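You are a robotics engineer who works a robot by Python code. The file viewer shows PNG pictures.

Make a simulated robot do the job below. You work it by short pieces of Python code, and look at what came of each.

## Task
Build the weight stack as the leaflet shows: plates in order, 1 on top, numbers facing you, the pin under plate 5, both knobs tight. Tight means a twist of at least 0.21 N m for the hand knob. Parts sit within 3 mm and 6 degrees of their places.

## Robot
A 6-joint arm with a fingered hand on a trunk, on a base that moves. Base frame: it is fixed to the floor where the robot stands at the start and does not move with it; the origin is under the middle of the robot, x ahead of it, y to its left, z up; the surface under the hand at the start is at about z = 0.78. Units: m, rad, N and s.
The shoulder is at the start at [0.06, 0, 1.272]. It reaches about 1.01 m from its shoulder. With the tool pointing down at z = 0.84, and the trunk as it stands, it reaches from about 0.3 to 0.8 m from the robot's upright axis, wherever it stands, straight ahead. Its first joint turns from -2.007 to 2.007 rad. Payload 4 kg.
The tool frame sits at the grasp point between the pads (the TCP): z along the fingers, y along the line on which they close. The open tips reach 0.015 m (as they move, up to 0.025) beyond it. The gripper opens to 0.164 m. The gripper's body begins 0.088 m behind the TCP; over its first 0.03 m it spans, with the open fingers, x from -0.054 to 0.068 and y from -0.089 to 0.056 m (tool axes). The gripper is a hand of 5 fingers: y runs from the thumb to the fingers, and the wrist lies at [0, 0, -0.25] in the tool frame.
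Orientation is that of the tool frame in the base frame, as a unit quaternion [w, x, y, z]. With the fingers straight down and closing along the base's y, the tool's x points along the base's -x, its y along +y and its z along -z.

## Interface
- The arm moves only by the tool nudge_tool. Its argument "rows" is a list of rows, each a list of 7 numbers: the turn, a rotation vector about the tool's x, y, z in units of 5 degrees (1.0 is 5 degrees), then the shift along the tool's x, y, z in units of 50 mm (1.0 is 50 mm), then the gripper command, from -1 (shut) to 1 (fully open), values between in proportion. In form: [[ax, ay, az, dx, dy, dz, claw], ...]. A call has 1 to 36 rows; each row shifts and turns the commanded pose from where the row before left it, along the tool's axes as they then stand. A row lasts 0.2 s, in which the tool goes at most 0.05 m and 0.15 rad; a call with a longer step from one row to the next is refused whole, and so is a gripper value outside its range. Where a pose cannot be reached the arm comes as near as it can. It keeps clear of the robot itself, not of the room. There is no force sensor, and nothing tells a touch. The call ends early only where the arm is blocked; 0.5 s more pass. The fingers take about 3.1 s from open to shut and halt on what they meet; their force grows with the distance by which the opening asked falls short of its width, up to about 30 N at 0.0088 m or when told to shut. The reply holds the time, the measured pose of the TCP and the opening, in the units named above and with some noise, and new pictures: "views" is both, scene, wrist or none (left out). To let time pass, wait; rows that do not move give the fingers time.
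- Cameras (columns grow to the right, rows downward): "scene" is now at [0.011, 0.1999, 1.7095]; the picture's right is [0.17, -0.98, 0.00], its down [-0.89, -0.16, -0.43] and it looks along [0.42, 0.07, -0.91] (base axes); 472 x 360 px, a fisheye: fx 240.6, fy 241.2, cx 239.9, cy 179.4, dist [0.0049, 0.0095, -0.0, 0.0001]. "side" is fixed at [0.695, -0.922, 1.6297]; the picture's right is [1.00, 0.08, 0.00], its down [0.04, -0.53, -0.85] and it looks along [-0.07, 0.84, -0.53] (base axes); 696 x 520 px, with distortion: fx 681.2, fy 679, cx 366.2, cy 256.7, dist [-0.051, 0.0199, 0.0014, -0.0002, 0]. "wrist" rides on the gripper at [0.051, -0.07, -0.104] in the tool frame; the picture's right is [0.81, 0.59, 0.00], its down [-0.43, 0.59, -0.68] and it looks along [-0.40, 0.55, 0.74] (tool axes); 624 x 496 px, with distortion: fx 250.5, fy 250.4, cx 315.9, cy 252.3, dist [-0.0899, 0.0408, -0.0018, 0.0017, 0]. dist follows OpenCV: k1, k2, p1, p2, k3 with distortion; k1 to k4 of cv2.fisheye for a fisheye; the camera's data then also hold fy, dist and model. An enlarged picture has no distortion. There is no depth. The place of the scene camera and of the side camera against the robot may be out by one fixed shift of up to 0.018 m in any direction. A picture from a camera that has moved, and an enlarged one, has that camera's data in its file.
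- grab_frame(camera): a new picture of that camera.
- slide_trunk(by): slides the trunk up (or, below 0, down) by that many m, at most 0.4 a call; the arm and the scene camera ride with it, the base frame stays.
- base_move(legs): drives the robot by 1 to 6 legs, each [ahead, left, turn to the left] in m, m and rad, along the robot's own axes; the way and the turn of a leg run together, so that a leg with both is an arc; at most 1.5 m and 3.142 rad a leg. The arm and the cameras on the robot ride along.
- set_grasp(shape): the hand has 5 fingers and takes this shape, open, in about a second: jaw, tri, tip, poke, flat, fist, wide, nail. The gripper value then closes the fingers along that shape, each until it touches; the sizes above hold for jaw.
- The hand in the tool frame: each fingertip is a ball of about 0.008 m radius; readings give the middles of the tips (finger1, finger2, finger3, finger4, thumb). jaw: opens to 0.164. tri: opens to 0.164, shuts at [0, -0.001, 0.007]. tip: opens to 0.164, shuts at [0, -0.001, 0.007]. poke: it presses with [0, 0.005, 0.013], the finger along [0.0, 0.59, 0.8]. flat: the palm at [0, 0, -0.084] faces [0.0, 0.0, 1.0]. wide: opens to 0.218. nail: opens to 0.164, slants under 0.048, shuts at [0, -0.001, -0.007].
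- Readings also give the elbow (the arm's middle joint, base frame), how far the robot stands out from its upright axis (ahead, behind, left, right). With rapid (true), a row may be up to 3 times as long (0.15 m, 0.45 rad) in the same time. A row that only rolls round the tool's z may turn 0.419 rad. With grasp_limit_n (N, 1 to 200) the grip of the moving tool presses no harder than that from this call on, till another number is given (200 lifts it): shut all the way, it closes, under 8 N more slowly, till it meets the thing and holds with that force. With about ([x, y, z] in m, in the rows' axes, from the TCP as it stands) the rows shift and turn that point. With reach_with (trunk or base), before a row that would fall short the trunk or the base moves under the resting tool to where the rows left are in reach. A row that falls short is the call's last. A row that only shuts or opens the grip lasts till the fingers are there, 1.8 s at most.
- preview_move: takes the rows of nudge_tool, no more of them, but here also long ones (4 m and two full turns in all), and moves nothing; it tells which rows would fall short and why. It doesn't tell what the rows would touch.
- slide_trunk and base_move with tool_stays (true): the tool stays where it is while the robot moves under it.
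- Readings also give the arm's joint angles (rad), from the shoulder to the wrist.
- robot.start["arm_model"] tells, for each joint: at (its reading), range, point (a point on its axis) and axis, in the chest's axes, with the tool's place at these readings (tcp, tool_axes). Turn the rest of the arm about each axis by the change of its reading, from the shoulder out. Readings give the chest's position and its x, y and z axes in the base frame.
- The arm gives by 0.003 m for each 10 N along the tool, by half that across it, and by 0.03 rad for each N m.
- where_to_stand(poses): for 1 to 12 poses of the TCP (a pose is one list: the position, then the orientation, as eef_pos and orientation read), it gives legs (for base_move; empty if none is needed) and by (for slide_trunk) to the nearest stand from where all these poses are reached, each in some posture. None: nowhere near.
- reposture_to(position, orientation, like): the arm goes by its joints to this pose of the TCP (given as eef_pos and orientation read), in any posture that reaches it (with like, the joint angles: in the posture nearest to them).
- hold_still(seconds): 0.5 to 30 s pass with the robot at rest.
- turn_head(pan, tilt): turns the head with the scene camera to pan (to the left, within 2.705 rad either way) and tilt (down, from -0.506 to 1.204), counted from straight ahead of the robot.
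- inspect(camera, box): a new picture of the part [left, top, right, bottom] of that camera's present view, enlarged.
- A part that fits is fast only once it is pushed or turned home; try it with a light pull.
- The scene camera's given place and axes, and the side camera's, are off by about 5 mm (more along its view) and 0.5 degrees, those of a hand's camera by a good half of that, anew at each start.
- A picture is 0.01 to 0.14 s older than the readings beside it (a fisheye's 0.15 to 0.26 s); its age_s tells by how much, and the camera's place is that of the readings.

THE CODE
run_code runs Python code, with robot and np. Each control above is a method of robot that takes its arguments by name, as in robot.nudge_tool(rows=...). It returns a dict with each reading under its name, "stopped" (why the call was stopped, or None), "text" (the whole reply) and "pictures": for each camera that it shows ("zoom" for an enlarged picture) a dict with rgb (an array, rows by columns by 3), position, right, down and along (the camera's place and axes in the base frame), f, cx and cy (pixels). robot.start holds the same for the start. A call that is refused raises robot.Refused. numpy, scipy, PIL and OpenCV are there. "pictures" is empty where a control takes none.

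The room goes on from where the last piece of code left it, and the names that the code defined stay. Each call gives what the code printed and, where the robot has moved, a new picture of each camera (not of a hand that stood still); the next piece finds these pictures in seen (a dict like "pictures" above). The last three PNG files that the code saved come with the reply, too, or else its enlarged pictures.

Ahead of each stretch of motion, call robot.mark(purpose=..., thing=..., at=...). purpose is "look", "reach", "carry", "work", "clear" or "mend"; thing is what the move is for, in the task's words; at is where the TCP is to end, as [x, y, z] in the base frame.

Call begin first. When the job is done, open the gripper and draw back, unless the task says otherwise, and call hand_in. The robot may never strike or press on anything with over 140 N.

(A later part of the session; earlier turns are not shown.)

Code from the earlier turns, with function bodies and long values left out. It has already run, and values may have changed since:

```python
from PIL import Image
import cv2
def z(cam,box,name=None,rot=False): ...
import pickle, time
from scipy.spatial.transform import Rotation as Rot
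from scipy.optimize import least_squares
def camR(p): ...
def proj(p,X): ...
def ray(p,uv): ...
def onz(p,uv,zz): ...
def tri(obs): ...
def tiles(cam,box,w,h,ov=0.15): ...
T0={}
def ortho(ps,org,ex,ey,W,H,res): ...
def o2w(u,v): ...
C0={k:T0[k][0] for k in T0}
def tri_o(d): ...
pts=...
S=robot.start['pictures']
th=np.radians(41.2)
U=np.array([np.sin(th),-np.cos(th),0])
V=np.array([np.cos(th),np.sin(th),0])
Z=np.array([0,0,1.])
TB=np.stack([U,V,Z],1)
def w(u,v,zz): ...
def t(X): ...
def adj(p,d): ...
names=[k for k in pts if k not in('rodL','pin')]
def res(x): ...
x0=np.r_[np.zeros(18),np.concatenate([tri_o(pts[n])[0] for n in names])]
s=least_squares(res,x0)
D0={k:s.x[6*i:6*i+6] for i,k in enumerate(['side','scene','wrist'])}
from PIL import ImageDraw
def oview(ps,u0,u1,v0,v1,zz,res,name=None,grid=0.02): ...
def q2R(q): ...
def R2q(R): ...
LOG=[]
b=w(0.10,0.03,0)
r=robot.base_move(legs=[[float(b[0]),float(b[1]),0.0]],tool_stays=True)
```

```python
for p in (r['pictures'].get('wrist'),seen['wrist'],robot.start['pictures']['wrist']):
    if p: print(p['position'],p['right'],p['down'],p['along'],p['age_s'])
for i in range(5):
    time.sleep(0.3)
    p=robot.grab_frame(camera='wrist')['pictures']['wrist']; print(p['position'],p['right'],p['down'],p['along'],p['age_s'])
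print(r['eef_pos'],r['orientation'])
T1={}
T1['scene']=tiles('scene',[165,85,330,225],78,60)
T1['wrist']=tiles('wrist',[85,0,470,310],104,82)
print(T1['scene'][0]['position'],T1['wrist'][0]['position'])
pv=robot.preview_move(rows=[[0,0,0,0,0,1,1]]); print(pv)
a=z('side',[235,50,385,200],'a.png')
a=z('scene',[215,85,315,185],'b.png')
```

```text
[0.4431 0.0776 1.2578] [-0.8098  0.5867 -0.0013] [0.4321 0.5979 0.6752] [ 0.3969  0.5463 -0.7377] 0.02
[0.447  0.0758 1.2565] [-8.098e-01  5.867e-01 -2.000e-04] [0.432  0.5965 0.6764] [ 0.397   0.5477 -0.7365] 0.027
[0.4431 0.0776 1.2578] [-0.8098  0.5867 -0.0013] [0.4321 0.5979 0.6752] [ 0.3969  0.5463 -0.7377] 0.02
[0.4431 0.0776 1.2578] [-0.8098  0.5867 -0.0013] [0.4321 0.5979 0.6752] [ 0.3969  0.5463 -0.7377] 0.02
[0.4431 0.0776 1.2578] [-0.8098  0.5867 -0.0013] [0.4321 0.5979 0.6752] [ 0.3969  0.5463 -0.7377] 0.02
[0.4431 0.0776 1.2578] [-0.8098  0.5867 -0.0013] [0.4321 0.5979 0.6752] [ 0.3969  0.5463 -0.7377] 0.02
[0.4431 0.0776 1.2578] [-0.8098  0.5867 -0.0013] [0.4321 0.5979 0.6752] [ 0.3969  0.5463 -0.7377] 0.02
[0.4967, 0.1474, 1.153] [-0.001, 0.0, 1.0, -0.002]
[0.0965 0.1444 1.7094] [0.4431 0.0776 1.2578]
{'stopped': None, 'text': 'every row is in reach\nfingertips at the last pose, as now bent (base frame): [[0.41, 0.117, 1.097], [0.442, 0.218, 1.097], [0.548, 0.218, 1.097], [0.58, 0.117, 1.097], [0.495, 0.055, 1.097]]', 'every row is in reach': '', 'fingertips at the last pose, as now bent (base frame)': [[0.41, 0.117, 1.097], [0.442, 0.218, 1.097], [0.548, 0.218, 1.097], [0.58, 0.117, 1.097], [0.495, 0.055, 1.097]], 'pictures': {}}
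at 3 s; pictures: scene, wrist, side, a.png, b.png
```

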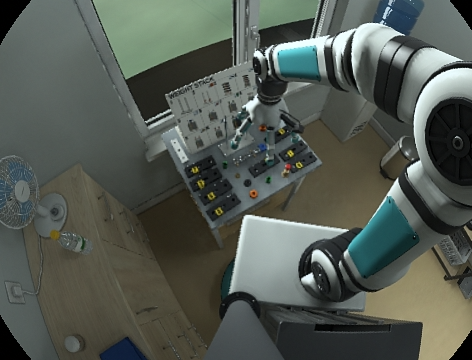

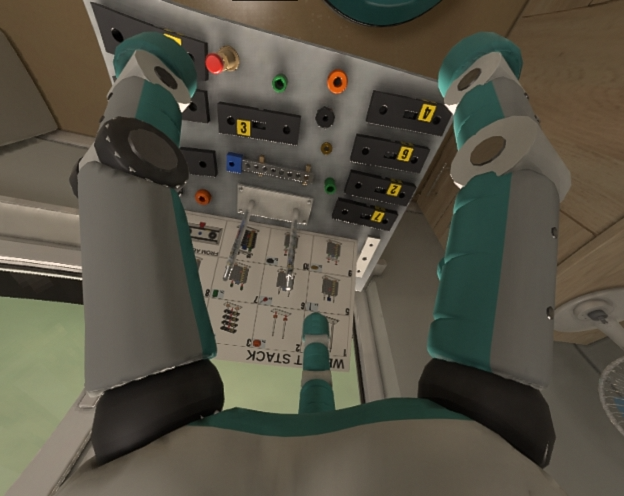

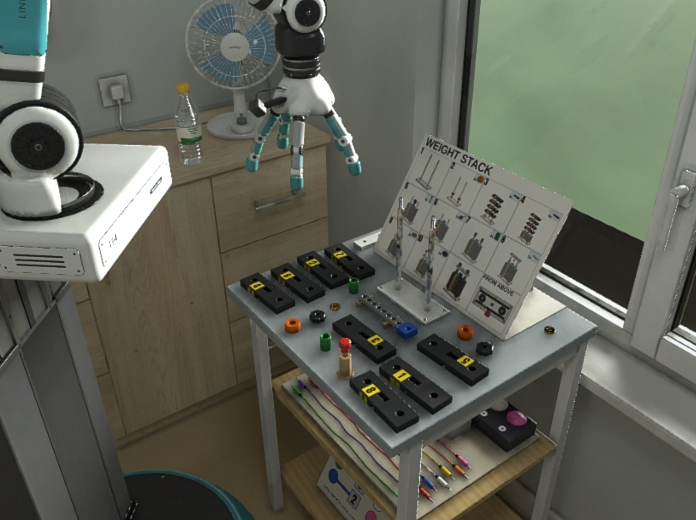

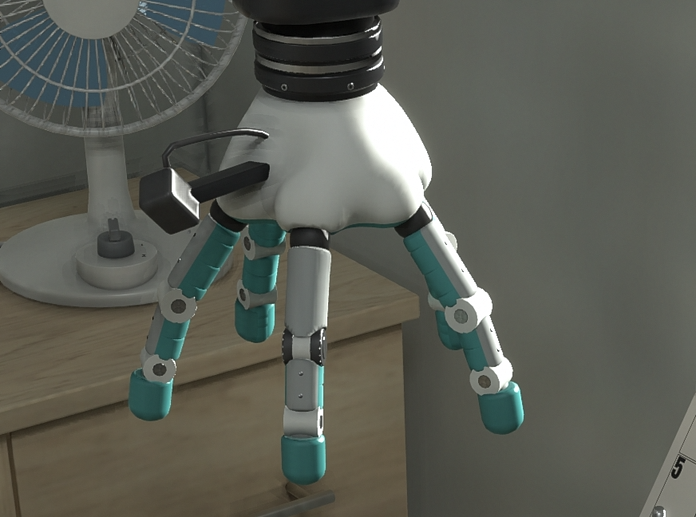

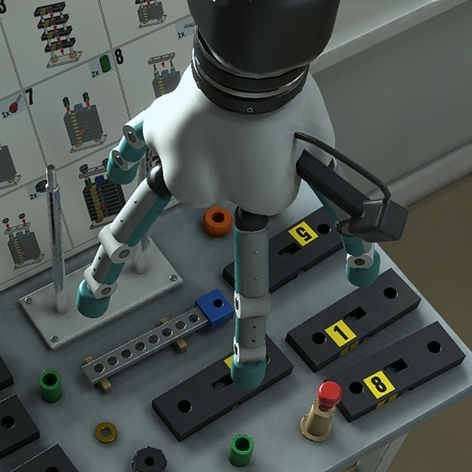

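```python
T0['side']+=tiles('side',[370,128,585,260],116,86)
T1['scene']+=tiles('scene',[162,55,275,135],78,60)
T1['wrist']+=tiles('wrist',[185,260,370,375],104,82)
sd=[adj(p,D0['side']) for p in T0['side']]; sc=[adj(p,D0['scene']) for p in T1['scene']]; wr=[adj(p,D0['wrist']) for p in T1['wrist']]
Ss=adj(S['side'],D0['side']); Sc=adj(seen['scene'],D0['scene'])
print(t(tri([(Ss,(428.5,134.5)),(Sc,(165.5,95.5))])[0]), t(onz(Ss,(504,337),0.784)), t(tri([(Ss,(574,200)),(Sc,(253,61.5))])[0]))
al=np.radians(22)
LO=w(0.05,0.745,0.784); LY=np.sin(al)*V+np.cos(al)*Z
for k,ps in(('side',sd),('scene',sc),('wrist',wr)):
    Image.fromarray(ortho(ps,LO-0.02*U+0.32*LY,U,-LY,940,680,0.0005)).save(k+'_o.png')
```

```text
[0.04832933 0.89829645 1.0414175 ] [[0.45811877 0.75731633 0.784     ]] [0.46350041 0.89487822 1.04469062]
at 3 s; pictures: side_o.png, scene_o.png, wrist_o.png
```

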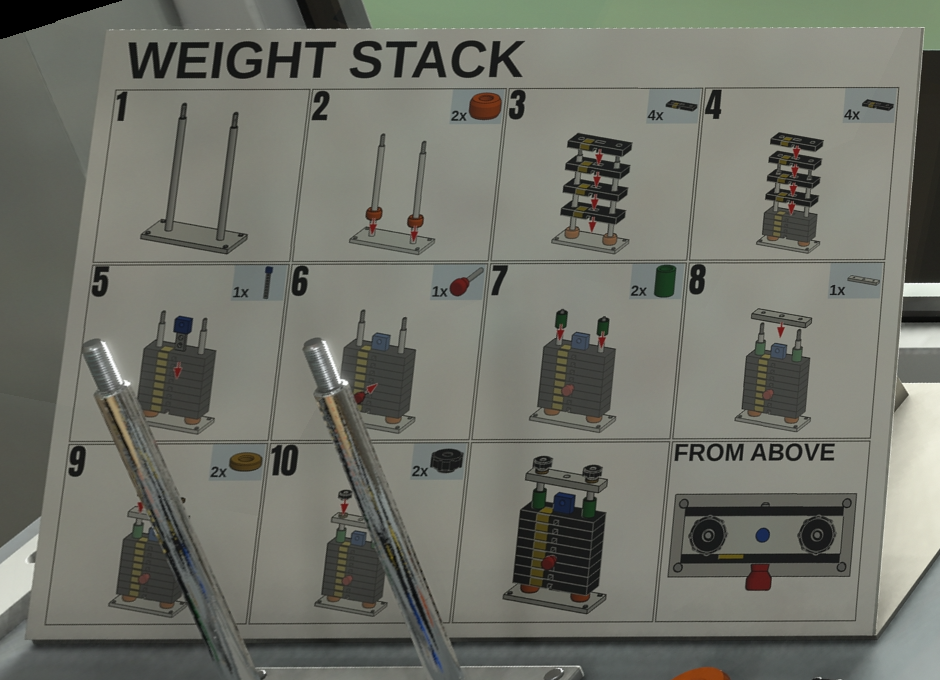

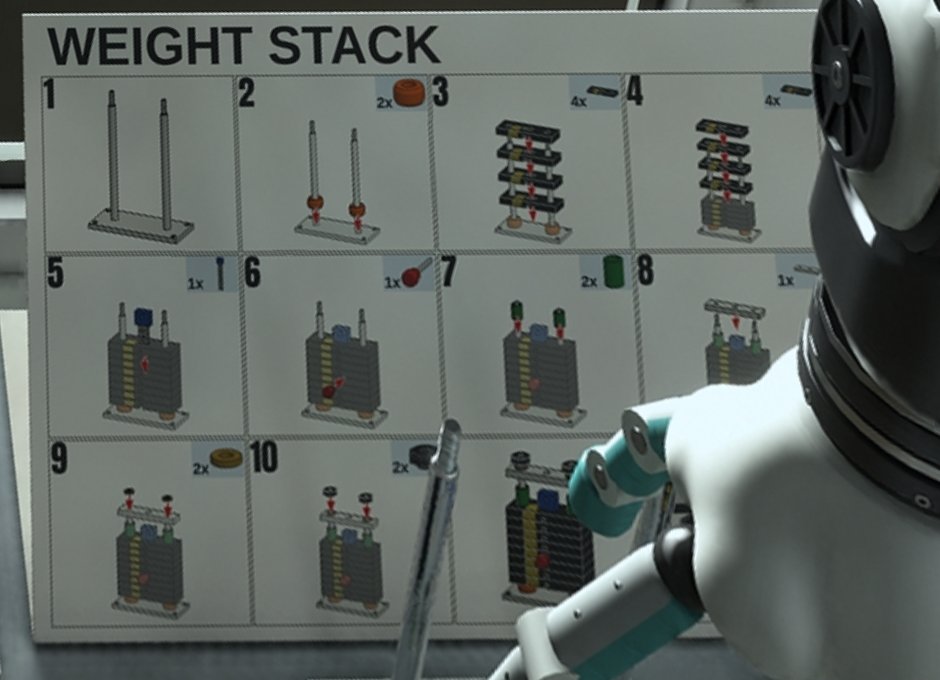

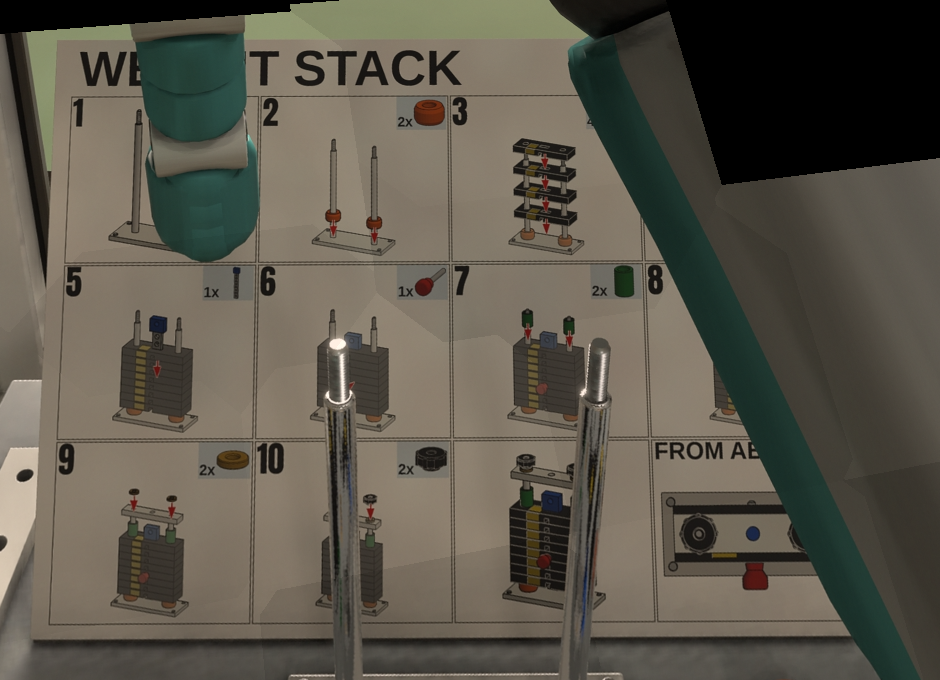

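```python
al=np.radians(30); LO=w(0.047,0.747,0.784); LY=np.sin(al)*V+np.cos(al)*Z
def gray(im): return cv2.cvtColor(im,cv2.COLOR_RGB2GRAY).astype(np.float32)
def patch(ps,X,ex,ey,hw,hh,res):
    W=2*int(hw/res)+1;H=2*int(hh/res)+1
    near=[p for p in ps if (X-p['position'])@p['along']>0.02 and (lambda uv:(-150<uv[0]<p['rgb'].shape[1]+150)and(-150<uv[1]<p['rgb'].shape[0]+150))(proj(p,X)[0])]
    if not near: return None
    return ortho(near,X-ex*(W//2)*res-ey*(H//2)*res,ex,ey,W,H,res)
LM={}
RES=0.0003
ref=ortho(sd,LO+0.30*LY,U,-LY,840,600,0.0005)
g=gray(ref); cs=cv2.goodFeaturesToTrack(cv2.GaussianBlur(g,(0,0),2),70,0.02,42,blockSize=21)[:,0]
rodseg=[np.linspace(w(u,0.688,0.79),w(u,0.688,1.01),40) for u in(0.209,0.305)]
def occl_rod(pos,X,m=0.02):
    d=(X-pos)/np.linalg.norm(X-pos)
    return min(np.linalg.norm(np.cross(s_-pos,d),axis=1).min() for s_ in rodseg)<m
for i,(cx,cy) in enumerate(cs):
    if not(26<cx<814 and 24<cy<578): continue
    X=LO+0.30*LY+U*cx*0.0005-LY*cy*0.0005
    src=sd if not occl_rod(sd[0]['position'],X) else (wr if not occl_rod(wr[0]['position'],X) else None)
    if src is None: continue
    LM['L%d'%i]=dict(X=X,ex=U,ey=-LY,h=0.011,tm=gray(patch(src,X,U,-LY,0.011,0.011,RES)),kind='L')
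labs={7:(0.0305,0.6605),2:(0.0235,0.591),6:(0.034,0.5175),4:(0.0295,0.444),3:(0.3285,0.538),1:(0.4365,0.5155),8:(0.434,0.4475),5:(0.476,0.636)}
for n,(u,v) in labs.items():
    X=w(u,v,0.799); LM['P%d'%n]=dict(X=X,ex=U,ey=-V,h=0.0105,tm=gray(patch(sd,X,U,-V,0.0105,0.0105,RES)),kind='P')
def match(ps,lm,marg=0.006,thr=0.75):
    pos=ps[0]['position']; X=lm['X']
    if lm['kind']=='L' and occl_rod(pos,X,0.016): return None
    d=(pos-X)/np.linalg.norm(pos-X)
    if abs(d@np.cross(lm['ex'],lm['ey']))<0.3: return None
    im=patch(ps,X,lm['ex'],lm['ey'],lm['h']+marg,lm['h']+marg,RES)
    if im is None: return None
    c=cv2.matchTemplate(cv2.GaussianBlur(gray(im),(0,0),1.2),cv2.GaussianBlur(lm['tm'],(0,0),1.2),cv2.TM_CCOEFF_NORMED)
    _,mx,_,(i,j)=cv2.minMaxLoc(c)
    if mx<thr or i in(0,c.shape[1]-1) or j in(0,c.shape[0]-1): return None
    di=0.5*(c[j,i-1]-c[j,i+1])/(c[j,i-1]-2*c[j,i]+c[j,i+1]); dj=0.5*(c[j-1,i]-c[j+1,i])/(c[j-1,i]-2*c[j,i]+c[j+1,i])
    Y=X+lm['ex']*(i+di-c.shape[1]//2)*RES+lm['ey']*(j+dj-c.shape[0]//2)*RES
    dd=(Y-pos)@camR(ps[0]); return dd/np.linalg.norm(dd),mx
def orth(R):
    a,_,b=np.linalg.svd(R); return a@b
def setpose(ps,pos,R): return [dict(p,position=pos,right=R[:,0],down=R[:,1],along=R[:,2]) for p in ps]
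SN={}
def addsnap(name,cam,ps,pos,R,marg=0.006,thr=0.85):
    q=setpose(ps,pos,R); ob={}
    for k,lm in LM.items():
        m=match(q,lm,marg,thr)
        if m: ob[k]=m[0]
    SN[name]=dict(cam=cam,ps=ps,pos0=ps[0]['position'],R0=orth(camR(ps[0])),pos=pos,R=R,ob=ob)
    return len(ob)
for name,cam,ps in(('side','side',T0['side']),('sc0','scene',T0['scene']),('w0','wrist',T0['wrist']),('sc1','scene',T1['scene']),('w1','wrist',T1['wrist'])):
    a=adj(ps[0],D0[cam]); print(name,addsnap(name,cam,ps,a['position'],orth(camR(a))))
print(len(LM))
def BA(wp=0.0007,wr_=0.0012,verbose=True):
    global MOUNT
    sn=list(SN); ln=[k for k in LM if sum(k in SN[s]['ob'] for s in sn)>=2]; li={k:i for i,k in enumerate(ln)}
    ns=len(sn)
    idx=[np.array([li[k] for k in SN[s]['ob'] if k in li],int) for s in sn]
    obs=[np.array([SN[s]['ob'][k] for k in SN[s]['ob'] if k in li]).reshape(-1,3) for s in sn]
    def pose(x,i):
        s=SN[sn[i]]; m={'wrist':x[0:6],'scene':x[6:12],'side':np.zeros(6)}[s['cam']]; d=x[12+6*i:18+6*i]
        Rn=Rot.from_rotvec(d[3:]).as_matrix()@s['R0']
        return s['pos0']+d[:3]+Rn@m[:3], Rn@Rot.from_rotvec(m[3:]).as_matrix()
    def f(x,raw=False):
        P=x[12+6*ns:].reshape(-1,3); r=[]; rr={}
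        for i,s in enumerate(sn):
            pos,R=pose(x,i); Y=(P[idx[i]]-pos)@R
            e=Y-obs[i]*np.linalg.norm(Y,axis=1)[:,None]; rr[s]=e
            e=e/(0.0002 if SN[s]['cam']=='scene' else 0.00012); n=np.linalg.norm(e,axis=1)[:,None]+1e-9
            r.append((e*np.sqrt(4*np.log1p(n**2/4))/n).ravel())
            sg={'wrist':(wp,wr_),'scene':(0.001,0.002),'side':(0.012,0.01)}[SN[s]['cam']]; d=x[12+6*i:18+6*i]
            r+= [d[:3]/sg[0],d[3:]/sg[1]]
        r+=[x[0:3]/0.003,x[3:6]/0.005,x[6:9]/0.012,x[9:12]/0.01]
        pz=np.array([P[li[k],2] for k in ln if LM[k]['kind']=='P']); r.append((pz-pz.mean())/0.0002)
        return rr if raw else np.concatenate(r)
    x0=np.r_[np.zeros(12+6*ns),np.concatenate([LM[k]['X'] for k in ln])]
    for i,s in enumerate(sn):
        s=SN[s]; m=MOUNT.get(s['cam'],np.zeros(6)); Rn=s['R']@Rot.from_rotvec(m[3:]).as_matrix().T
        x0[12+6*i:18+6*i]=np.r_[s['pos']-Rn@m[:3]-s['pos0'],Rot.from_matrix(Rn@s['R0'].T).as_rotvec()]
    x0[:6]=MOUNT['wrist']; x0[6:12]=MOUNT['scene']
    so=least_squares(f,x0,x_scale=0.001,max_nfev=40); x=so.x
    MOUNT={'wrist':x[:6],'scene':x[6:12]}
    rr=f(x,True)
    sig=np.sqrt(np.diag(np.linalg.inv(so.jac.T@so.jac)))
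    for i,s in enumerate(sn):
        SN[s]['pos'],SN[s]['R']=pose(x,i)
        if verbose: print(s,len(idx[i]),'med res mm %.3f'%(1000*np.median(np.linalg.norm(rr[s],axis=1)) if len(idx[i]) else 0),np.round(1000*x[12+6*i:18+6*i],2))
    for k in ln: LM[k]['X']=x[12+6*ns:].reshape(-1,3)[li[k]]; LM[k]['ok']=True
    print('mount wrist',np.round(1000*x[:6],2),'+-',np.round(1000*sig[:6],2),'scene',np.round(1000*x[6:12],2))
MOUNT={'wrist':np.zeros(6),'scene':np.zeros(6)}
t0=time.time(); BA(); print(time.time()-t0)
for k in LM:
    if k[0]=='P': print(k,np.round(t(LM[k]['X']),4))
```

```text
side 63
sc0 11
w0 31
sc1 51
w1 43
67
side 57 med res mm 0.019 [-13.06  11.34   0.5   -1.96  -2.97  -1.8 ]
sc0 11 med res mm 0.098 [-0.24  0.4   0.09 -0.28  0.05  0.1 ]
w0 31 med res mm 0.023 [-0.51  0.44  0.53 -0.04  0.32 -0.76]
sc1 51 med res mm 0.052 [ 0.15 -0.41 -0.09  0.14 -0.13 -0.03]
w1 42 med res mm 0.025 [ 0.6  -0.47 -0.53  0.27 -0.13  0.88]
mount wrist [-1.66  0.33  0.4  -1.29  5.03  1.96] +- [2.84 2.83 2.89 1.68 2.72 2.88] scene [-0.24 12.14 -6.34  1.3   2.72 -3.11]
1.5416698455810547
P7 [0.0306 0.6604 0.8007]
P2 [0.0236 0.5911 0.8006]
P6 [0.0343 0.5177 0.8007]
P4 [0.0301 0.4444 0.8007]
P3 [0.3274 0.5383 0.8007]
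P1 [0.4349 0.5158 0.8007]
P8 [0.4326 0.4479 0.8007]
P5 [0.4741 0.6359 0.8007]
at 3 s; pictures: none, as the robot has not moved
```

```python
def PS(n): return setpose(SN[n]['ps'],SN[n]['pos'],SN[n]['R'])
def mont(ims,name,cols=None):
    ims=[np.array(i) for i in ims]; cols=cols or len(ims)
    h=max(i.shape[0] for i in ims); w_=max(i.shape[1] for i in ims); rows=-(-len(ims)//cols)
    o=np.zeros((h*rows,w_*cols,3),np.uint8)
    for k,i in enumerate(ims): o[(k//cols)*h:(k//cols)*h+i.shape[0],(k%cols)*w_:(k%cols)*w_+i.shape[1]]=i
    Image.fromarray(o).save(name)
def look(ps,X,hw,hh=None,res=None,curves=(),up=Z,gain=1.0):
    """view toward X, in the plane square to the line of sight; curves are drawn on it"""
    hh=hh or hw; res=res or hw/200
    pos=ps[0]['position']; d=(X-pos)/np.linalg.norm(X-pos); ex=np.cross(d,up); ex/=np.linalg.norm(ex); ey=np.cross(d,ex)
    im=patch(ps,X,ex,ey,hw,hh,res)
    if im is None: im=np.zeros((2*int(hh/res)+1,2*int(hw/res)+1,3),np.uint8)
    im=np.clip(255*(im/255.)**(1/gain),0,255).astype(np.uint8).copy()
    for c in curves:
        c=np.atleast_2d(c); Y=c-pos; Y=Y*(np.linalg.norm(X-pos)/(Y@d))[:,None]+pos-X
        uv=np.c_[Y@ex/res+im.shape[1]//2,Y@ey/res+im.shape[0]//2]
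        for p in uv: cv2.circle(im,(int(round(p[0]*16)),int(round(p[1]*16))),12,(0,255,255) ,-1,cv2.LINE_AA,4)
    return im
def circ(C,r,n=28,a=U,b=V):
    A=np.linspace(0,2*np.pi,n,endpoint=False); return C+r*(np.cos(A)[:,None]*a+np.sin(A)[:,None]*b)
def sph(C,r,pos,n=24):
    d=(C-pos)/np.linalg.norm(C-pos); a=np.cross(d,Z); a/=np.linalg.norm(a); return circ(C,r,n,a,np.cross(d,a))
ims=[]
for u in(0.209,0.305):
    cv=[circ(w(u,0.688,1.004),0.004,12),circ(w(u,0.688,0.982),0.006,16)]
    ims+=[look(PS(n),w(u,0.688,0.992),0.02,curves=cv) for n in('side','sc1','w1')]
mont(ims,'a.png',3)
ims=[]
for (u,v) in((0.189,0.436),(0.409,0.697)):
    cv=[circ(w(u,v,0.802),0.0065,16),circ(w(u,v,0.793),0.016)]
    ims+=[look(PS(n),w(u,v,0.795),0.025,curves=cv,up=V if n=='w1' else Z) for n in('side','sc0' if u>0.3 else 'sc1','w1')]
mont(ims,'b.png',3)
# nominal mount
RM=orth(np.array([[0.81,0.59,0.0],[-0.43,0.59,-0.68],[-0.40,0.55,0.74]]).T)
for n,rd in(('w0',robot.start),('w1',LOG[0])):
    Rt=q2R(rd['orientation']); print(np.round(Rt.T@SN[n]['R0'],4).T, Rt.T@(SN[n]['pos0']-rd['eef_pos']))
print(RM.T)
```

```text
[[ 8.098e-01  5.867e-01  6.000e-04]
 [-4.306e-01  5.951e-01 -6.785e-01]
 [-3.985e-01  5.492e-01  7.346e-01]] [ 0.05240475 -0.07110475 -0.10225339]
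[[ 8.098e-01  5.867e-01  5.000e-04]
 [-4.307e-01  5.952e-01 -6.784e-01]
 [-3.984e-01  5.492e-01  7.347e-01]] [ 0.05380921 -0.07021843 -0.10441255]
[[ 8.08360688e-01  5.88687468e-01 -2.49846385e-04]
 [-4.32254206e-01  5.93264937e-01 -6.79111932e-01]
 [-3.99636459e-01  5.49075386e-01  7.34034687e-01]]
at 3 s; pictures: a.png, b.png
```

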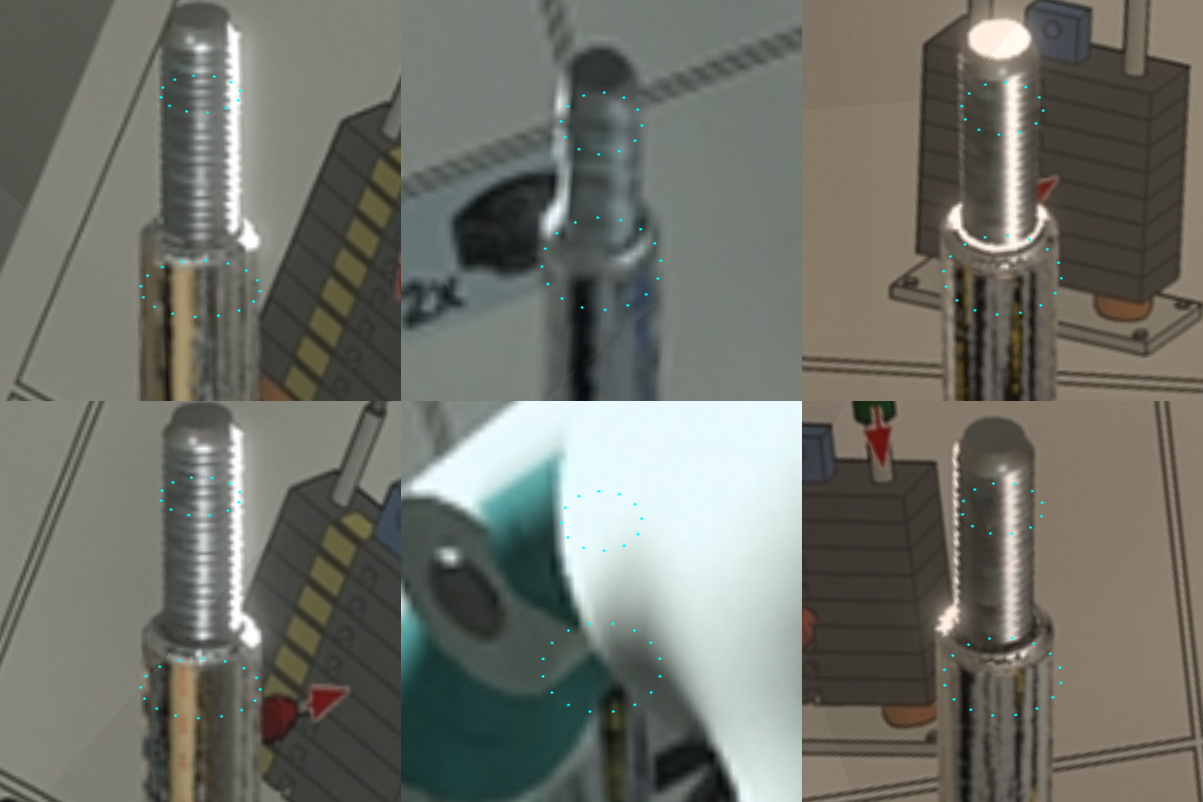

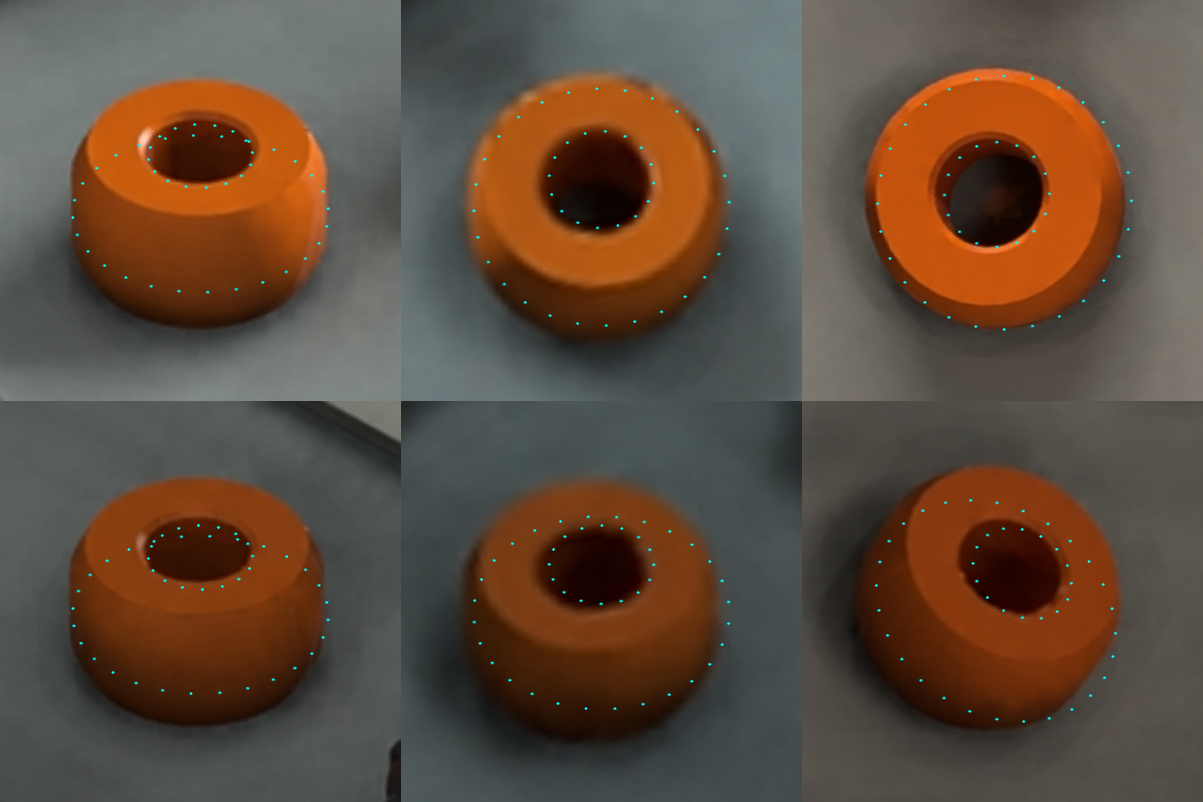

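```python
RM0=orth(np.array([[0.8098,0.5867,0.0],[-0.4312,0.5950,-0.6783],[-0.3980,0.5493,0.7348]]).T)
PM0=np.array([0.051,-0.07,-0.104])
def tcp_from_cam(pos,R):
    Rn=R@Rot.from_rotvec(MOUNT['wrist'][3:]).as_matrix().T; p0=pos-Rn@MOUNT['wrist'][:3]
    Rt=Rn@RM0.T; return p0-Rt@PM0,Rt
def zoomat(cam,X,pos,R,half=None,full=None):
    """enlarged picture round the world point X; pos,R: the camera's true pose"""
    full=full or robot.grab_frame(camera=cam)['pictures'][cam]
    uv=proj(setpose([full],pos,R)[0],X)[0]; H,W=full['rgb'].shape[:2]
    hw,hh={'side':(58,43),'scene':(39,30),'wrist':(52,41)}[cam] if half is None else half
    x=int(np.clip(uv[0],hw,W-hw)); y=int(np.clip(uv[1],hh,H-hh))
    return setpose([robot.inspect(camera=cam,box=[x-hw,y-hh,x+hw,y+hh])['pictures']['zoom']],pos,R)
def zs(X): return zoomat('side',X,SN['side']['pos'],SN['side']['R'])
pt,Rt=tcp_from_cam(SN['w1']['pos'],SN['w1']['R']); print(pt,Rt)
ims=[];ims2=[]
for f in LOG[0]['fingertips']:
    X=pt+Rt@np.array(f)
    ps=zs(X); ims.append(look(ps,X,0.014,res=0.0001,curves=[sph(X,0.008,ps[0]['position']),X]))
    ps=zoomat('scene',X,SN['sc1']['pos'],SN['sc1']['R']); ims2.append(look(ps,X,0.014,res=0.0001,curves=[sph(X,0.008,ps[0]['position']),X]))
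mont(ims+ims2,'a.png',5)
```

```text
[0.49449666 0.14676918 1.15292777] [[-9.99998715e-01 -9.41715363e-04 -1.29737621e-03]
 [-9.36625600e-04  9.99991885e-01 -3.91815752e-03]
 [ 1.30105547e-03 -3.91693732e-03 -9.99991482e-01]]
at 3 s; pictures: a.png
```

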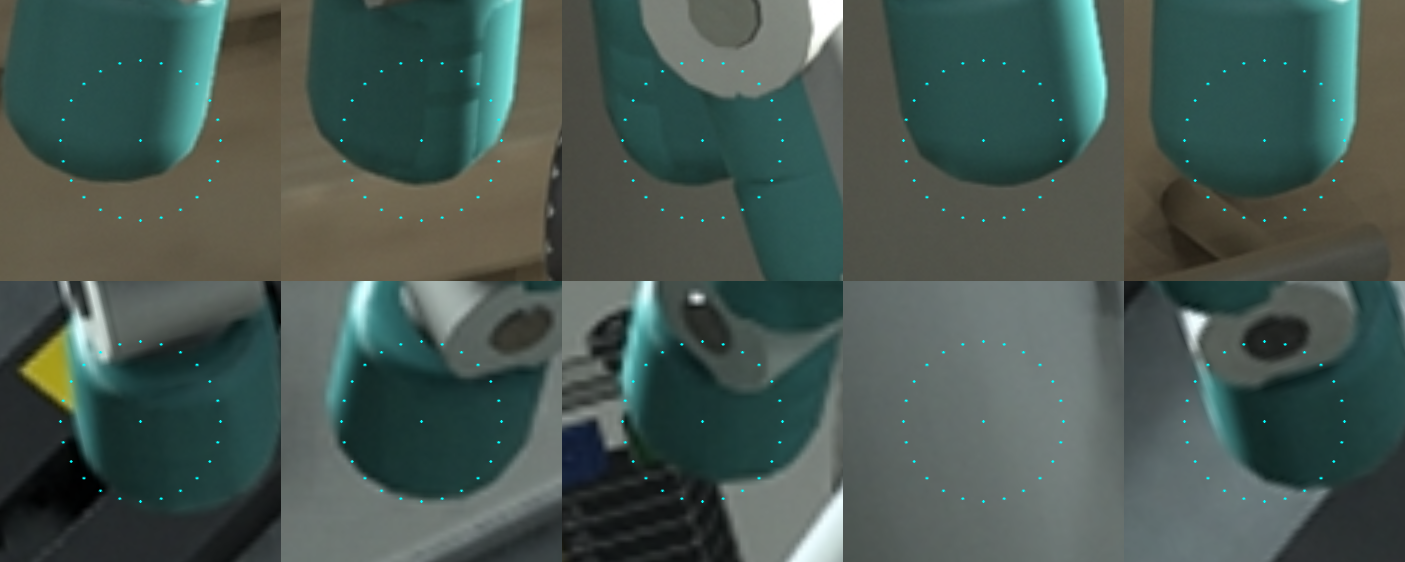

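```python
j1=LOG[0]['joint angles'][0]; ax=np.array([np.sin(j1),np.cos(j1),0]); Wc=pt+Rt@[0,0,-0.25]
X=Wc-0.045*ax; ps=zs(X)
fw=np.cross(ax,Z)
ims=[look(ps,X,0.05,0.04,res=0.00015,curves=[np.array([Wc-s_*ax for s_ in np.arange(0.02,0.07,0.005)])])]
X=Wc+0.045*ax; ps=zoomat('scene',X,SN['sc1']['pos'],SN['sc1']['R'])
ims+=[look(ps,X,0.05,0.04,res=0.00015,curves=[np.array([Wc+s_*ax for s_ in np.arange(0.02,0.07,0.005)])])]
mont(ims,'a.png')
```

```text
at 3 s; pictures: a.png
```

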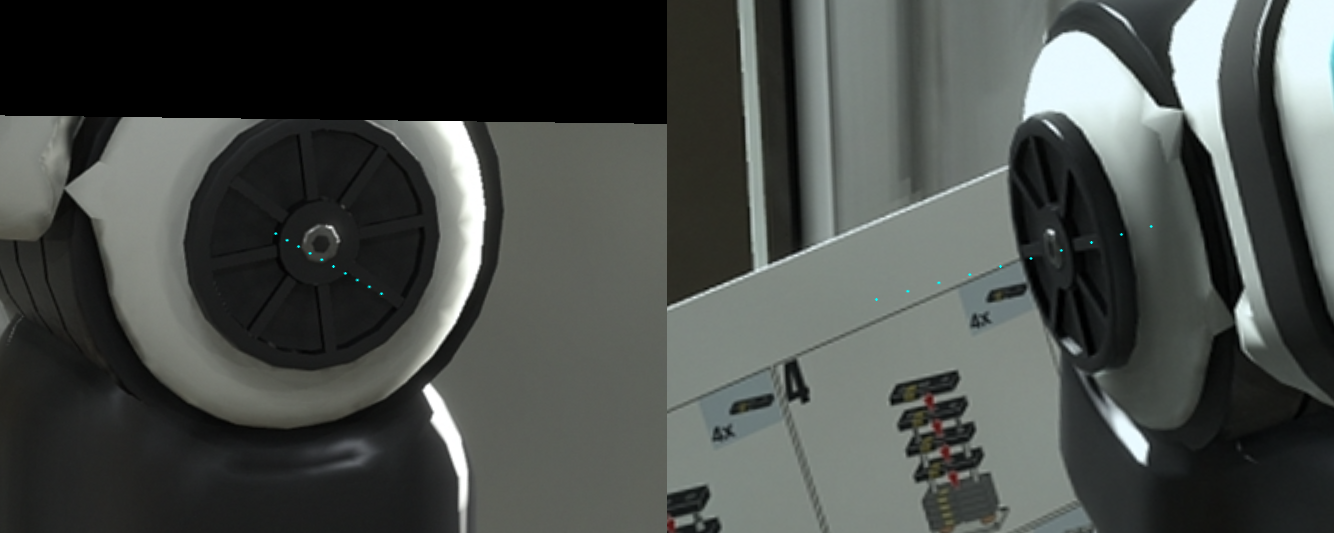

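```python
import inspect as _i
ZP=0.7985
def BA(wp=0.0008,wr_=0.0012,verbose=True,only=None):
    global MOUNT
    sn=[s for s in SN if only is None or s in only]; ln=[k for k in LM if sum(k in SN[s]['ob'] for s in sn)>=2]; li={k:i for i,k in enumerate(ln)}
    ns=len(sn)
    idx=[np.array([li[k] for k in SN[s]['ob'] if k in li],int) for s in sn]
    obs=[np.array([SN[s]['ob'][k] for k in SN[s]['ob'] if k in li]).reshape(-1,3) for s in sn]
    pi=[li[k] for k in ln if LM[k]['kind']=='P']
    def pose(x,i):
        s=SN[sn[i]]; m={'wrist':x[0:6],'scene':x[6:12],'side':np.zeros(6)}[s['cam']]; d=x[12+6*i:18+6*i]
        Rn=Rot.from_rotvec(d[3:]).as_matrix()@s['R0']
        return s['pos0']+d[:3]+Rn@m[:3], Rn@Rot.from_rotvec(m[3:]).as_matrix()
    def f(x,raw=False):
        P=x[12+6*ns:].reshape(-1,3); r=[]; rr={}
        for i,s in enumerate(sn):
            pos,R=pose(x,i); Y=(P[idx[i]]-pos)@R
            e=Y-obs[i]*np.linalg.norm(Y,axis=1)[:,None]; rr[s]=e
            e=e/(0.00015 if SN[s]['cam']=='scene' else 0.00008); n=np.linalg.norm(e,axis=1)[:,None]+1e-9
            r.append((e*np.sqrt(4*np.log1p(n**2/4))/n).ravel())
            sg={'wrist':(wp,wr_),'scene':(0.001,0.002),'side':(0.012,0.01)}[SN[s]['cam']]; d=x[12+6*i:18+6*i]
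            r+= [d[:3]/sg[0],d[3:]/sg[1]]
        r+=[x[0:3]/0.003,x[3:6]/0.005,x[6:9]/0.012,x[9:12]/0.01]
        pz=P[pi,2]; r.append((pz-pz.mean())/0.0001); r.append([(pz.mean()-ZP)/0.0003])
        return rr if raw else np.concatenate(r)
    x0=np.r_[np.zeros(12+6*ns),np.concatenate([LM[k]['X'] for k in ln])]
    for i,s in enumerate(sn):
        s=SN[s]; m=MOUNT.get(s['cam'],np.zeros(6)); Rn=s['R']@Rot.from_rotvec(m[3:]).as_matrix().T
        x0[12+6*i:18+6*i]=np.r_[s['pos']-Rn@m[:3]-s['pos0'],Rot.from_matrix(Rn@s['R0'].T).as_rotvec()]
    x0[:6]=MOUNT['wrist']; x0[6:12]=MOUNT['scene']
    so=least_squares(f,x0,x_scale=0.001,max_nfev=40); x=so.x
    MOUNT={'wrist':x[:6],'scene':x[6:12]}
    rr=f(x,True)
    sig=np.sqrt(np.diag(np.linalg.inv(so.jac.T@so.jac)))
    for i,s in enumerate(sn):
        SN[s]['pos'],SN[s]['R']=pose(x,i)
        if verbose: print(s,len(idx[i]),'med res mm %.3f'%(1000*np.median(np.linalg.norm(rr[s],axis=1)) if len(idx[i]) else 0),np.round(1000*x[12+6*i:18+6*i],2))
    for k in ln: LM[k]['X']=x[12+6*ns:].reshape(-1,3)[li[k]]; LM[k]['ok']=True
    print('mount wrist',np.round(1000*x[:6],2),'+-',np.round(1000*sig[:6],2),'scene',np.round(1000*x[6:12],2))
BA()
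def Rdown(psi):
    a=np.radians(psi); y=np.cos(a)*V-np.sin(a)*U; return np.stack([np.cross(y,-Z),y,-Z],1)
def psi_of(R): return np.degrees(np.arctan2(-R[:,1]@U,R[:,1]@V))
def claw(o): return float(np.clip(2*o/0.164-1,-1,1))
CMD=dict(p=np.array([0.4950,0.1468,1.1540]),R=np.diag([-1.,1,-1]),o=0.164)
def plan(wps,v=0.04,wv=0.13,acc=0.014,blend=0.03,vend=None):
    """wps: (pos,R,opening[,speed]) ; a rounded path with easing; returns a list of poses, one per row"""
    P=[CMD['p']];Rs=[CMD['R']];O=[CMD['o']];VM=[]
    for q in wps:
        P.append(np.array(q[0],float));Rs.append(Rs[-1] if q[1] is None else q[1]);O.append(O[-1] if q[2] is None else q[2]);VM.append(q[3] if len(q)>3 else v)
    ds=0.0005; K=v/wv; sp=[];sq=[];so=[];sv=[]
    for i in range(len(wps)):
        rv=Rot.from_matrix(Rs[i].T@Rs[i+1]).as_rotvec()
        L=max(np.linalg.norm(P[i+1]-P[i]),K*np.linalg.norm(rv),1e-4); n=max(int(L/ds),1)
        s=np.arange(n)/n
        sp.append(P[i]+s[:,None]*(P[i+1]-P[i])); sq.append((Rot.from_matrix(Rs[i])*Rot.from_rotvec(s[:,None]*rv)).as_quat()); so.append(O[i]+s*(O[i+1]-O[i])); sv.append(np.full(n,VM[i]))
    sp=np.vstack(sp+[P[-1]]); sq=np.vstack(sq+[Rot.from_matrix(Rs[-1]).as_quat()]); so=np.r_[np.concatenate(so),O[-1]]; sv=np.r_[np.concatenate(sv),VM[-1]]
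    for i in range(1,len(sq)):
        if sq[i]@sq[i-1]<0: sq[i]=-sq[i]
    N=len(sp); hb=int(blend/ds); A=np.c_[sp,sq]; cs=np.vstack([np.zeros(7),np.cumsum(A,0)]); ii=np.arange(N); h=np.minimum(hb,np.minimum(ii,N-1-ii))
    A=(cs[ii+h+1]-cs[ii-h])/(2*h+1)[:,None]
    vv=np.minimum(sv,np.sqrt(2*acc*ds*(np.minimum(ii,N-1-ii)+0.5)))
    for i in range(1,N): vv[i]=min(vv[i],np.sqrt(vv[i-1]**2+2*acc*ds))
    for i in range(N-2,-1,-1): vv[i]=min(vv[i],np.sqrt(vv[i+1]**2+2*acc*ds))
    tt=np.r_[0,np.cumsum(2*ds/(vv[1:]+vv[:-1]))]; n=max(int(np.ceil(tt[-1])),1)
    out=[]
    for k in range(1,n+1):
        f=np.interp(k/n*tt[-1],tt,ii); a=np.array([np.interp(f,ii,A[:,c]) for c in range(7)])
        out.append((a[:3],Rot.from_quat(a[3:]).as_matrix(),float(np.interp(f,ii,so))))
    return out
def torows(ps):
    p,R=CMD['p'],CMD['R']; rows=[]
    for q,Q,o in ps:
        rows.append([float(x) for x in np.r_[Rot.from_matrix(R.T@Q).as_rotvec()/np.radians(5),R.T@(q-p)/0.05,claw(o)]]); p,R=q,Q
    return rows
def show(r):
    R=q2R(r['orientation']); e=Rot.from_matrix(R@CMD['R'].T).as_rotvec()
    print('t',r['time'],'at',np.round(t(r['eef_pos']),4),'psi %.1f'%psi_of(R),'err mm',np.round(1000*t(np.array(r['eef_pos'])-CMD['p']),1),'mrad',np.round(1000*t(e),1),'w',r['gripper_width'],'stopped',r['stopped'],'j',r['joint angles'],'chest z',r['chest position'][2])
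def run(ps,**kw):
    global last
    while ps:
        n=len(ps) if len(ps)<=36 else int(np.ceil(len(ps)/np.ceil(len(ps)/36)))
        part,ps=ps[:n],ps[n:]
        r=robot.nudge_tool(rows=torows(part),**kw); last=r; LOG.append(r)
        CMD.update(p=part[-1][0],R=part[-1][1],o=part[-1][2])
        extra=[k for k in r if k not in robot.start]
        if r['stopped'] or extra or np.linalg.norm(np.array(r['eef_pos'])-CMD['p'])>0.012: print('!!',r['text']); show(r); raise RuntimeError('move not as planned')
    show(r); return r
def prev(ps):
    k=int(np.ceil(len(ps)/36)); q=ps[::-1][::k][::-1]
    return robot.preview_move(rows=torows(q))['text']
def mark(pu,th_,p): robot.mark(purpose=pu,thing=th_,at=[round(float(x),4) for x in p])
ps=plan([(w(0.1885,0.4365,0.855),Rdown(-6),0.046)])
print(len(ps),prev(ps)); print(ps[-1][0]+ps[-1][1]@np.array(LOG[0]['fingertips'][0]))
```

```text
side 57 med res mm 0.019 [-12.44   9.04   0.34  -1.94  -3.    -1.76]
sc0 11 med res mm 0.094 [-0.34  0.55  0.14 -0.34  0.08  0.06]
w0 31 med res mm 0.021 [-0.52  0.51  0.52 -0.15  0.3  -0.84]
sc1 51 med res mm 0.052 [ 0.24 -0.56 -0.13  0.2  -0.15  0.01]
w1 42 med res mm 0.023 [ 0.64 -0.53 -0.59  0.38 -0.1   0.95]
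mount wrist [-1.61 -0.27  1.22 -1.27  5.11  1.92] +- [2.84 2.64 2.41 1.29 2.66 2.85] scene [-0.69 12.88 -6.83  1.25  2.64 -3.14]
11 every row is in reach
fingertips at the last pose, as now bent (base frame): [[0.381, 0.197, 0.848], [0.482, 0.229, 0.848], [0.543, 0.143, 0.848], [0.479, 0.058, 0.848], [0.379, 0.092, 0.848]]
[0.38122456 0.19862995 0.8474    ]
at 3 s; pictures: scene, wrist, side
```

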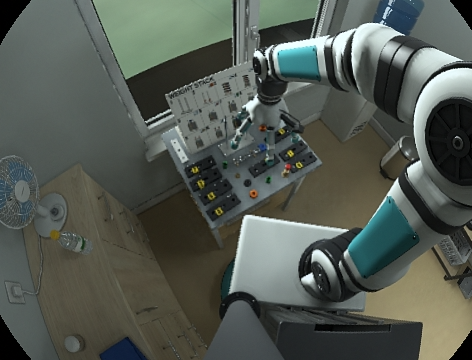

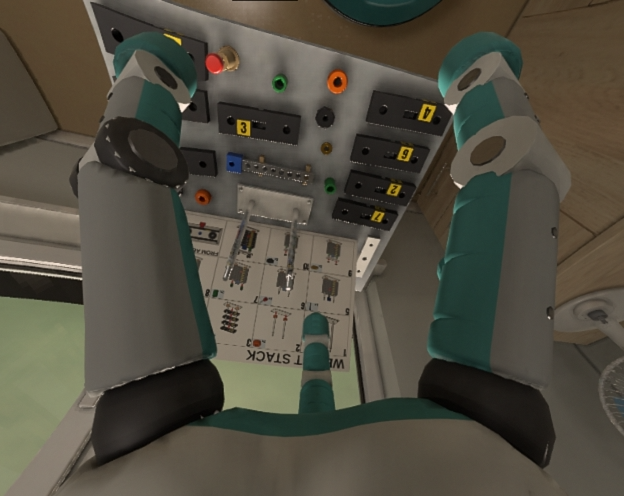

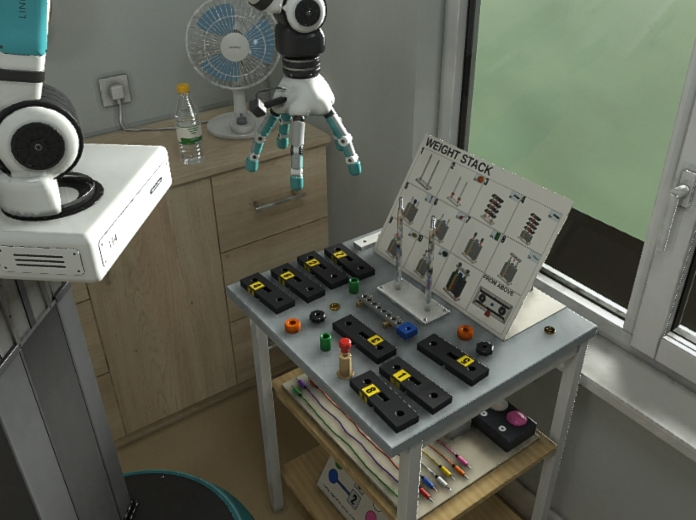

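```python
mark('reach','orange bumper',w(0.1885,0.4365,0.80))
r=run(ps)
def wguess(p):
    Rn=orth(camR(p)); m=MOUNT['wrist']; return p['position']+Rn@m[:3],Rn@Rot.from_rotvec(m[3:]).as_matrix()
def pnp(ob,pos0,R0,sp=0.001,sr=0.0015):
    ks=[k for k in ob if LM[k].get('ok')]
    if not ks: return pos0,R0,[]
    P=np.array([LM[k]['X'] for k in ks]); O=np.array([ob[k] for k in ks])
    def f(x,raw=False):
        R=Rot.from_rotvec(x[3:]).as_matrix()@R0; Y=(P-pos0-x[:3])@R; e=Y-O*np.linalg.norm(Y,axis=1)[:,None]
        if raw: return np.linalg.norm(e,axis=1)
        e=e/0.0001; n=np.linalg.norm(e,axis=1)[:,None]+1e-9
        return np.r_[(e*np.sqrt(4*np.log1p(n**2/4))/n).ravel(),x[:3]/sp,x[3:]/sr]
    x=least_squares(f,np.zeros(6),x_scale=0.001).x
    return pos0+x[:3],Rot.from_rotvec(x[3:]).as_matrix()@R0,f(x,True)
def wsnap(name,extra=()):
    full=robot.grab_frame(camera='wrist')['pictures']['wrist']; pos,R=wguess(full)
    g=setpose([full],pos,R)[0]
    XS=np.array([l['X'] for l in LM.values()]+list(extra)); uv=proj(g,XS); c=((XS-pos)@R[:,2])/np.linalg.norm(XS-pos,axis=1)
    uv=uv[(c>0.45)&(uv[:,0]>5)&(uv[:,0]<619)&(uv[:,1]>5)&(uv[:,1]<491)]
    ps=[]; hw,hh=78,62
    for y in np.linspace(hh,496-hh,5):
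        for x in np.linspace(hw,624-hw,5):
            if np.any((abs(uv[:,0]-x)<hw+5)&(abs(uv[:,1]-y)<hh+5)):
                ps.append(robot.inspect(camera='wrist',box=[int(x-hw),int(y-hh),int(x+hw),int(y+hh)])['pictures']['zoom'])
    if not ps: ps=[full]
    n=addsnap(name,'wrist',ps,pos,R); s=SN[name]; s['full']=full
    s['pos'],s['R'],e=pnp(s['ob'],pos,R); s['cmd']=(CMD['p'].copy(),CMD['R'].copy()); s['rd']=last
    pt,Rt=tcp_from_cam(s['pos'],s['R'])
    print(name,'n',n,'res %.2f'%(1000*np.median(e) if len(e) else -1),'tcp',np.round(t(pt),4),'-cmd mm',np.round(1000*t(pt-CMD['p']),2),'mrad',np.round(1000*t(Rot.from_matrix(Rt@CMD['R'].T).as_rotvec()),1))
    return s
def zw(s,X,half=None): return zoomat('wrist',X,s['pos'],s['R'],half,s['full'])
s=wsnap('w2'); BA(); 
pt,Rt=tcp_from_cam(s['pos'],s['R']); print(t(pt),r['fingertips'])
```

```text
!! time: 6.1
eef_pos: [0.4506, 0.1441, 0.8537]
orientation: [0.001, 0.46, 0.888, -0.002]
gripper_width: 0.0476
shape: jaw
fingertips: [[0.0302, -0.0102, 0.0057], [0.0181, 0.0252, 0.006], [-0.0181, 0.0251, 0.0065], [-0.0297, -0.0091, 0.0053], [-0.0001, -0.0314, 0.0057]]
joint angles: [-0.578, 0.759, 0.0, 2.25, -0.005, 0.134, -0.03]
elbow: [0.3773, 0.0942, 1.4995]
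joints allow a turn about the tool's z of: [2.967, -2.967]
trunk travel left (down, up): [-0.8, 0.19]
robot x, y, heading: [0.0854, -0.0566, 0.002]
stands out: [0.437, 0.344, 0.319, 0.319]
chest position: [0.0877, -0.0527, 1.2717]
chest axes: [[1.0, 0.0016, -0.0011], [-0.0016, 1.0, -0.0018], [0.0011, 0.0018, 1.0]]
head pan, tilt: [0.175, 1.131]
t 6.1 at [0.1884 0.434  0.8537] psi -6.0 err mm [-0.1 -2.5 -1.3] mrad [-3.  -3.3  0.5] w 0.0476 stopped None j [-0.578, 0.759, 0.0, 2.25, -0.005, 0.134, -0.03] chest z 1.2717
Traceback (most recent call last):
  File "code16", line 3, in <module>
    r=run(ps)
  File "code15", line 88, in run
    if r['stopped'] or extra or np.linalg.norm(np.array(r['eef_pos'])-CMD['p'])>0.012: print('!!',r['text']); show(r); raise RuntimeError('move not as planned')
                                                                                                                       ^^^^^^^^^^^^^^^^^^^^^^^^^^^^^^^^^^^^^^^^^
RuntimeError: move not as planned
at 6 s; pictures: scene, wrist, side
```

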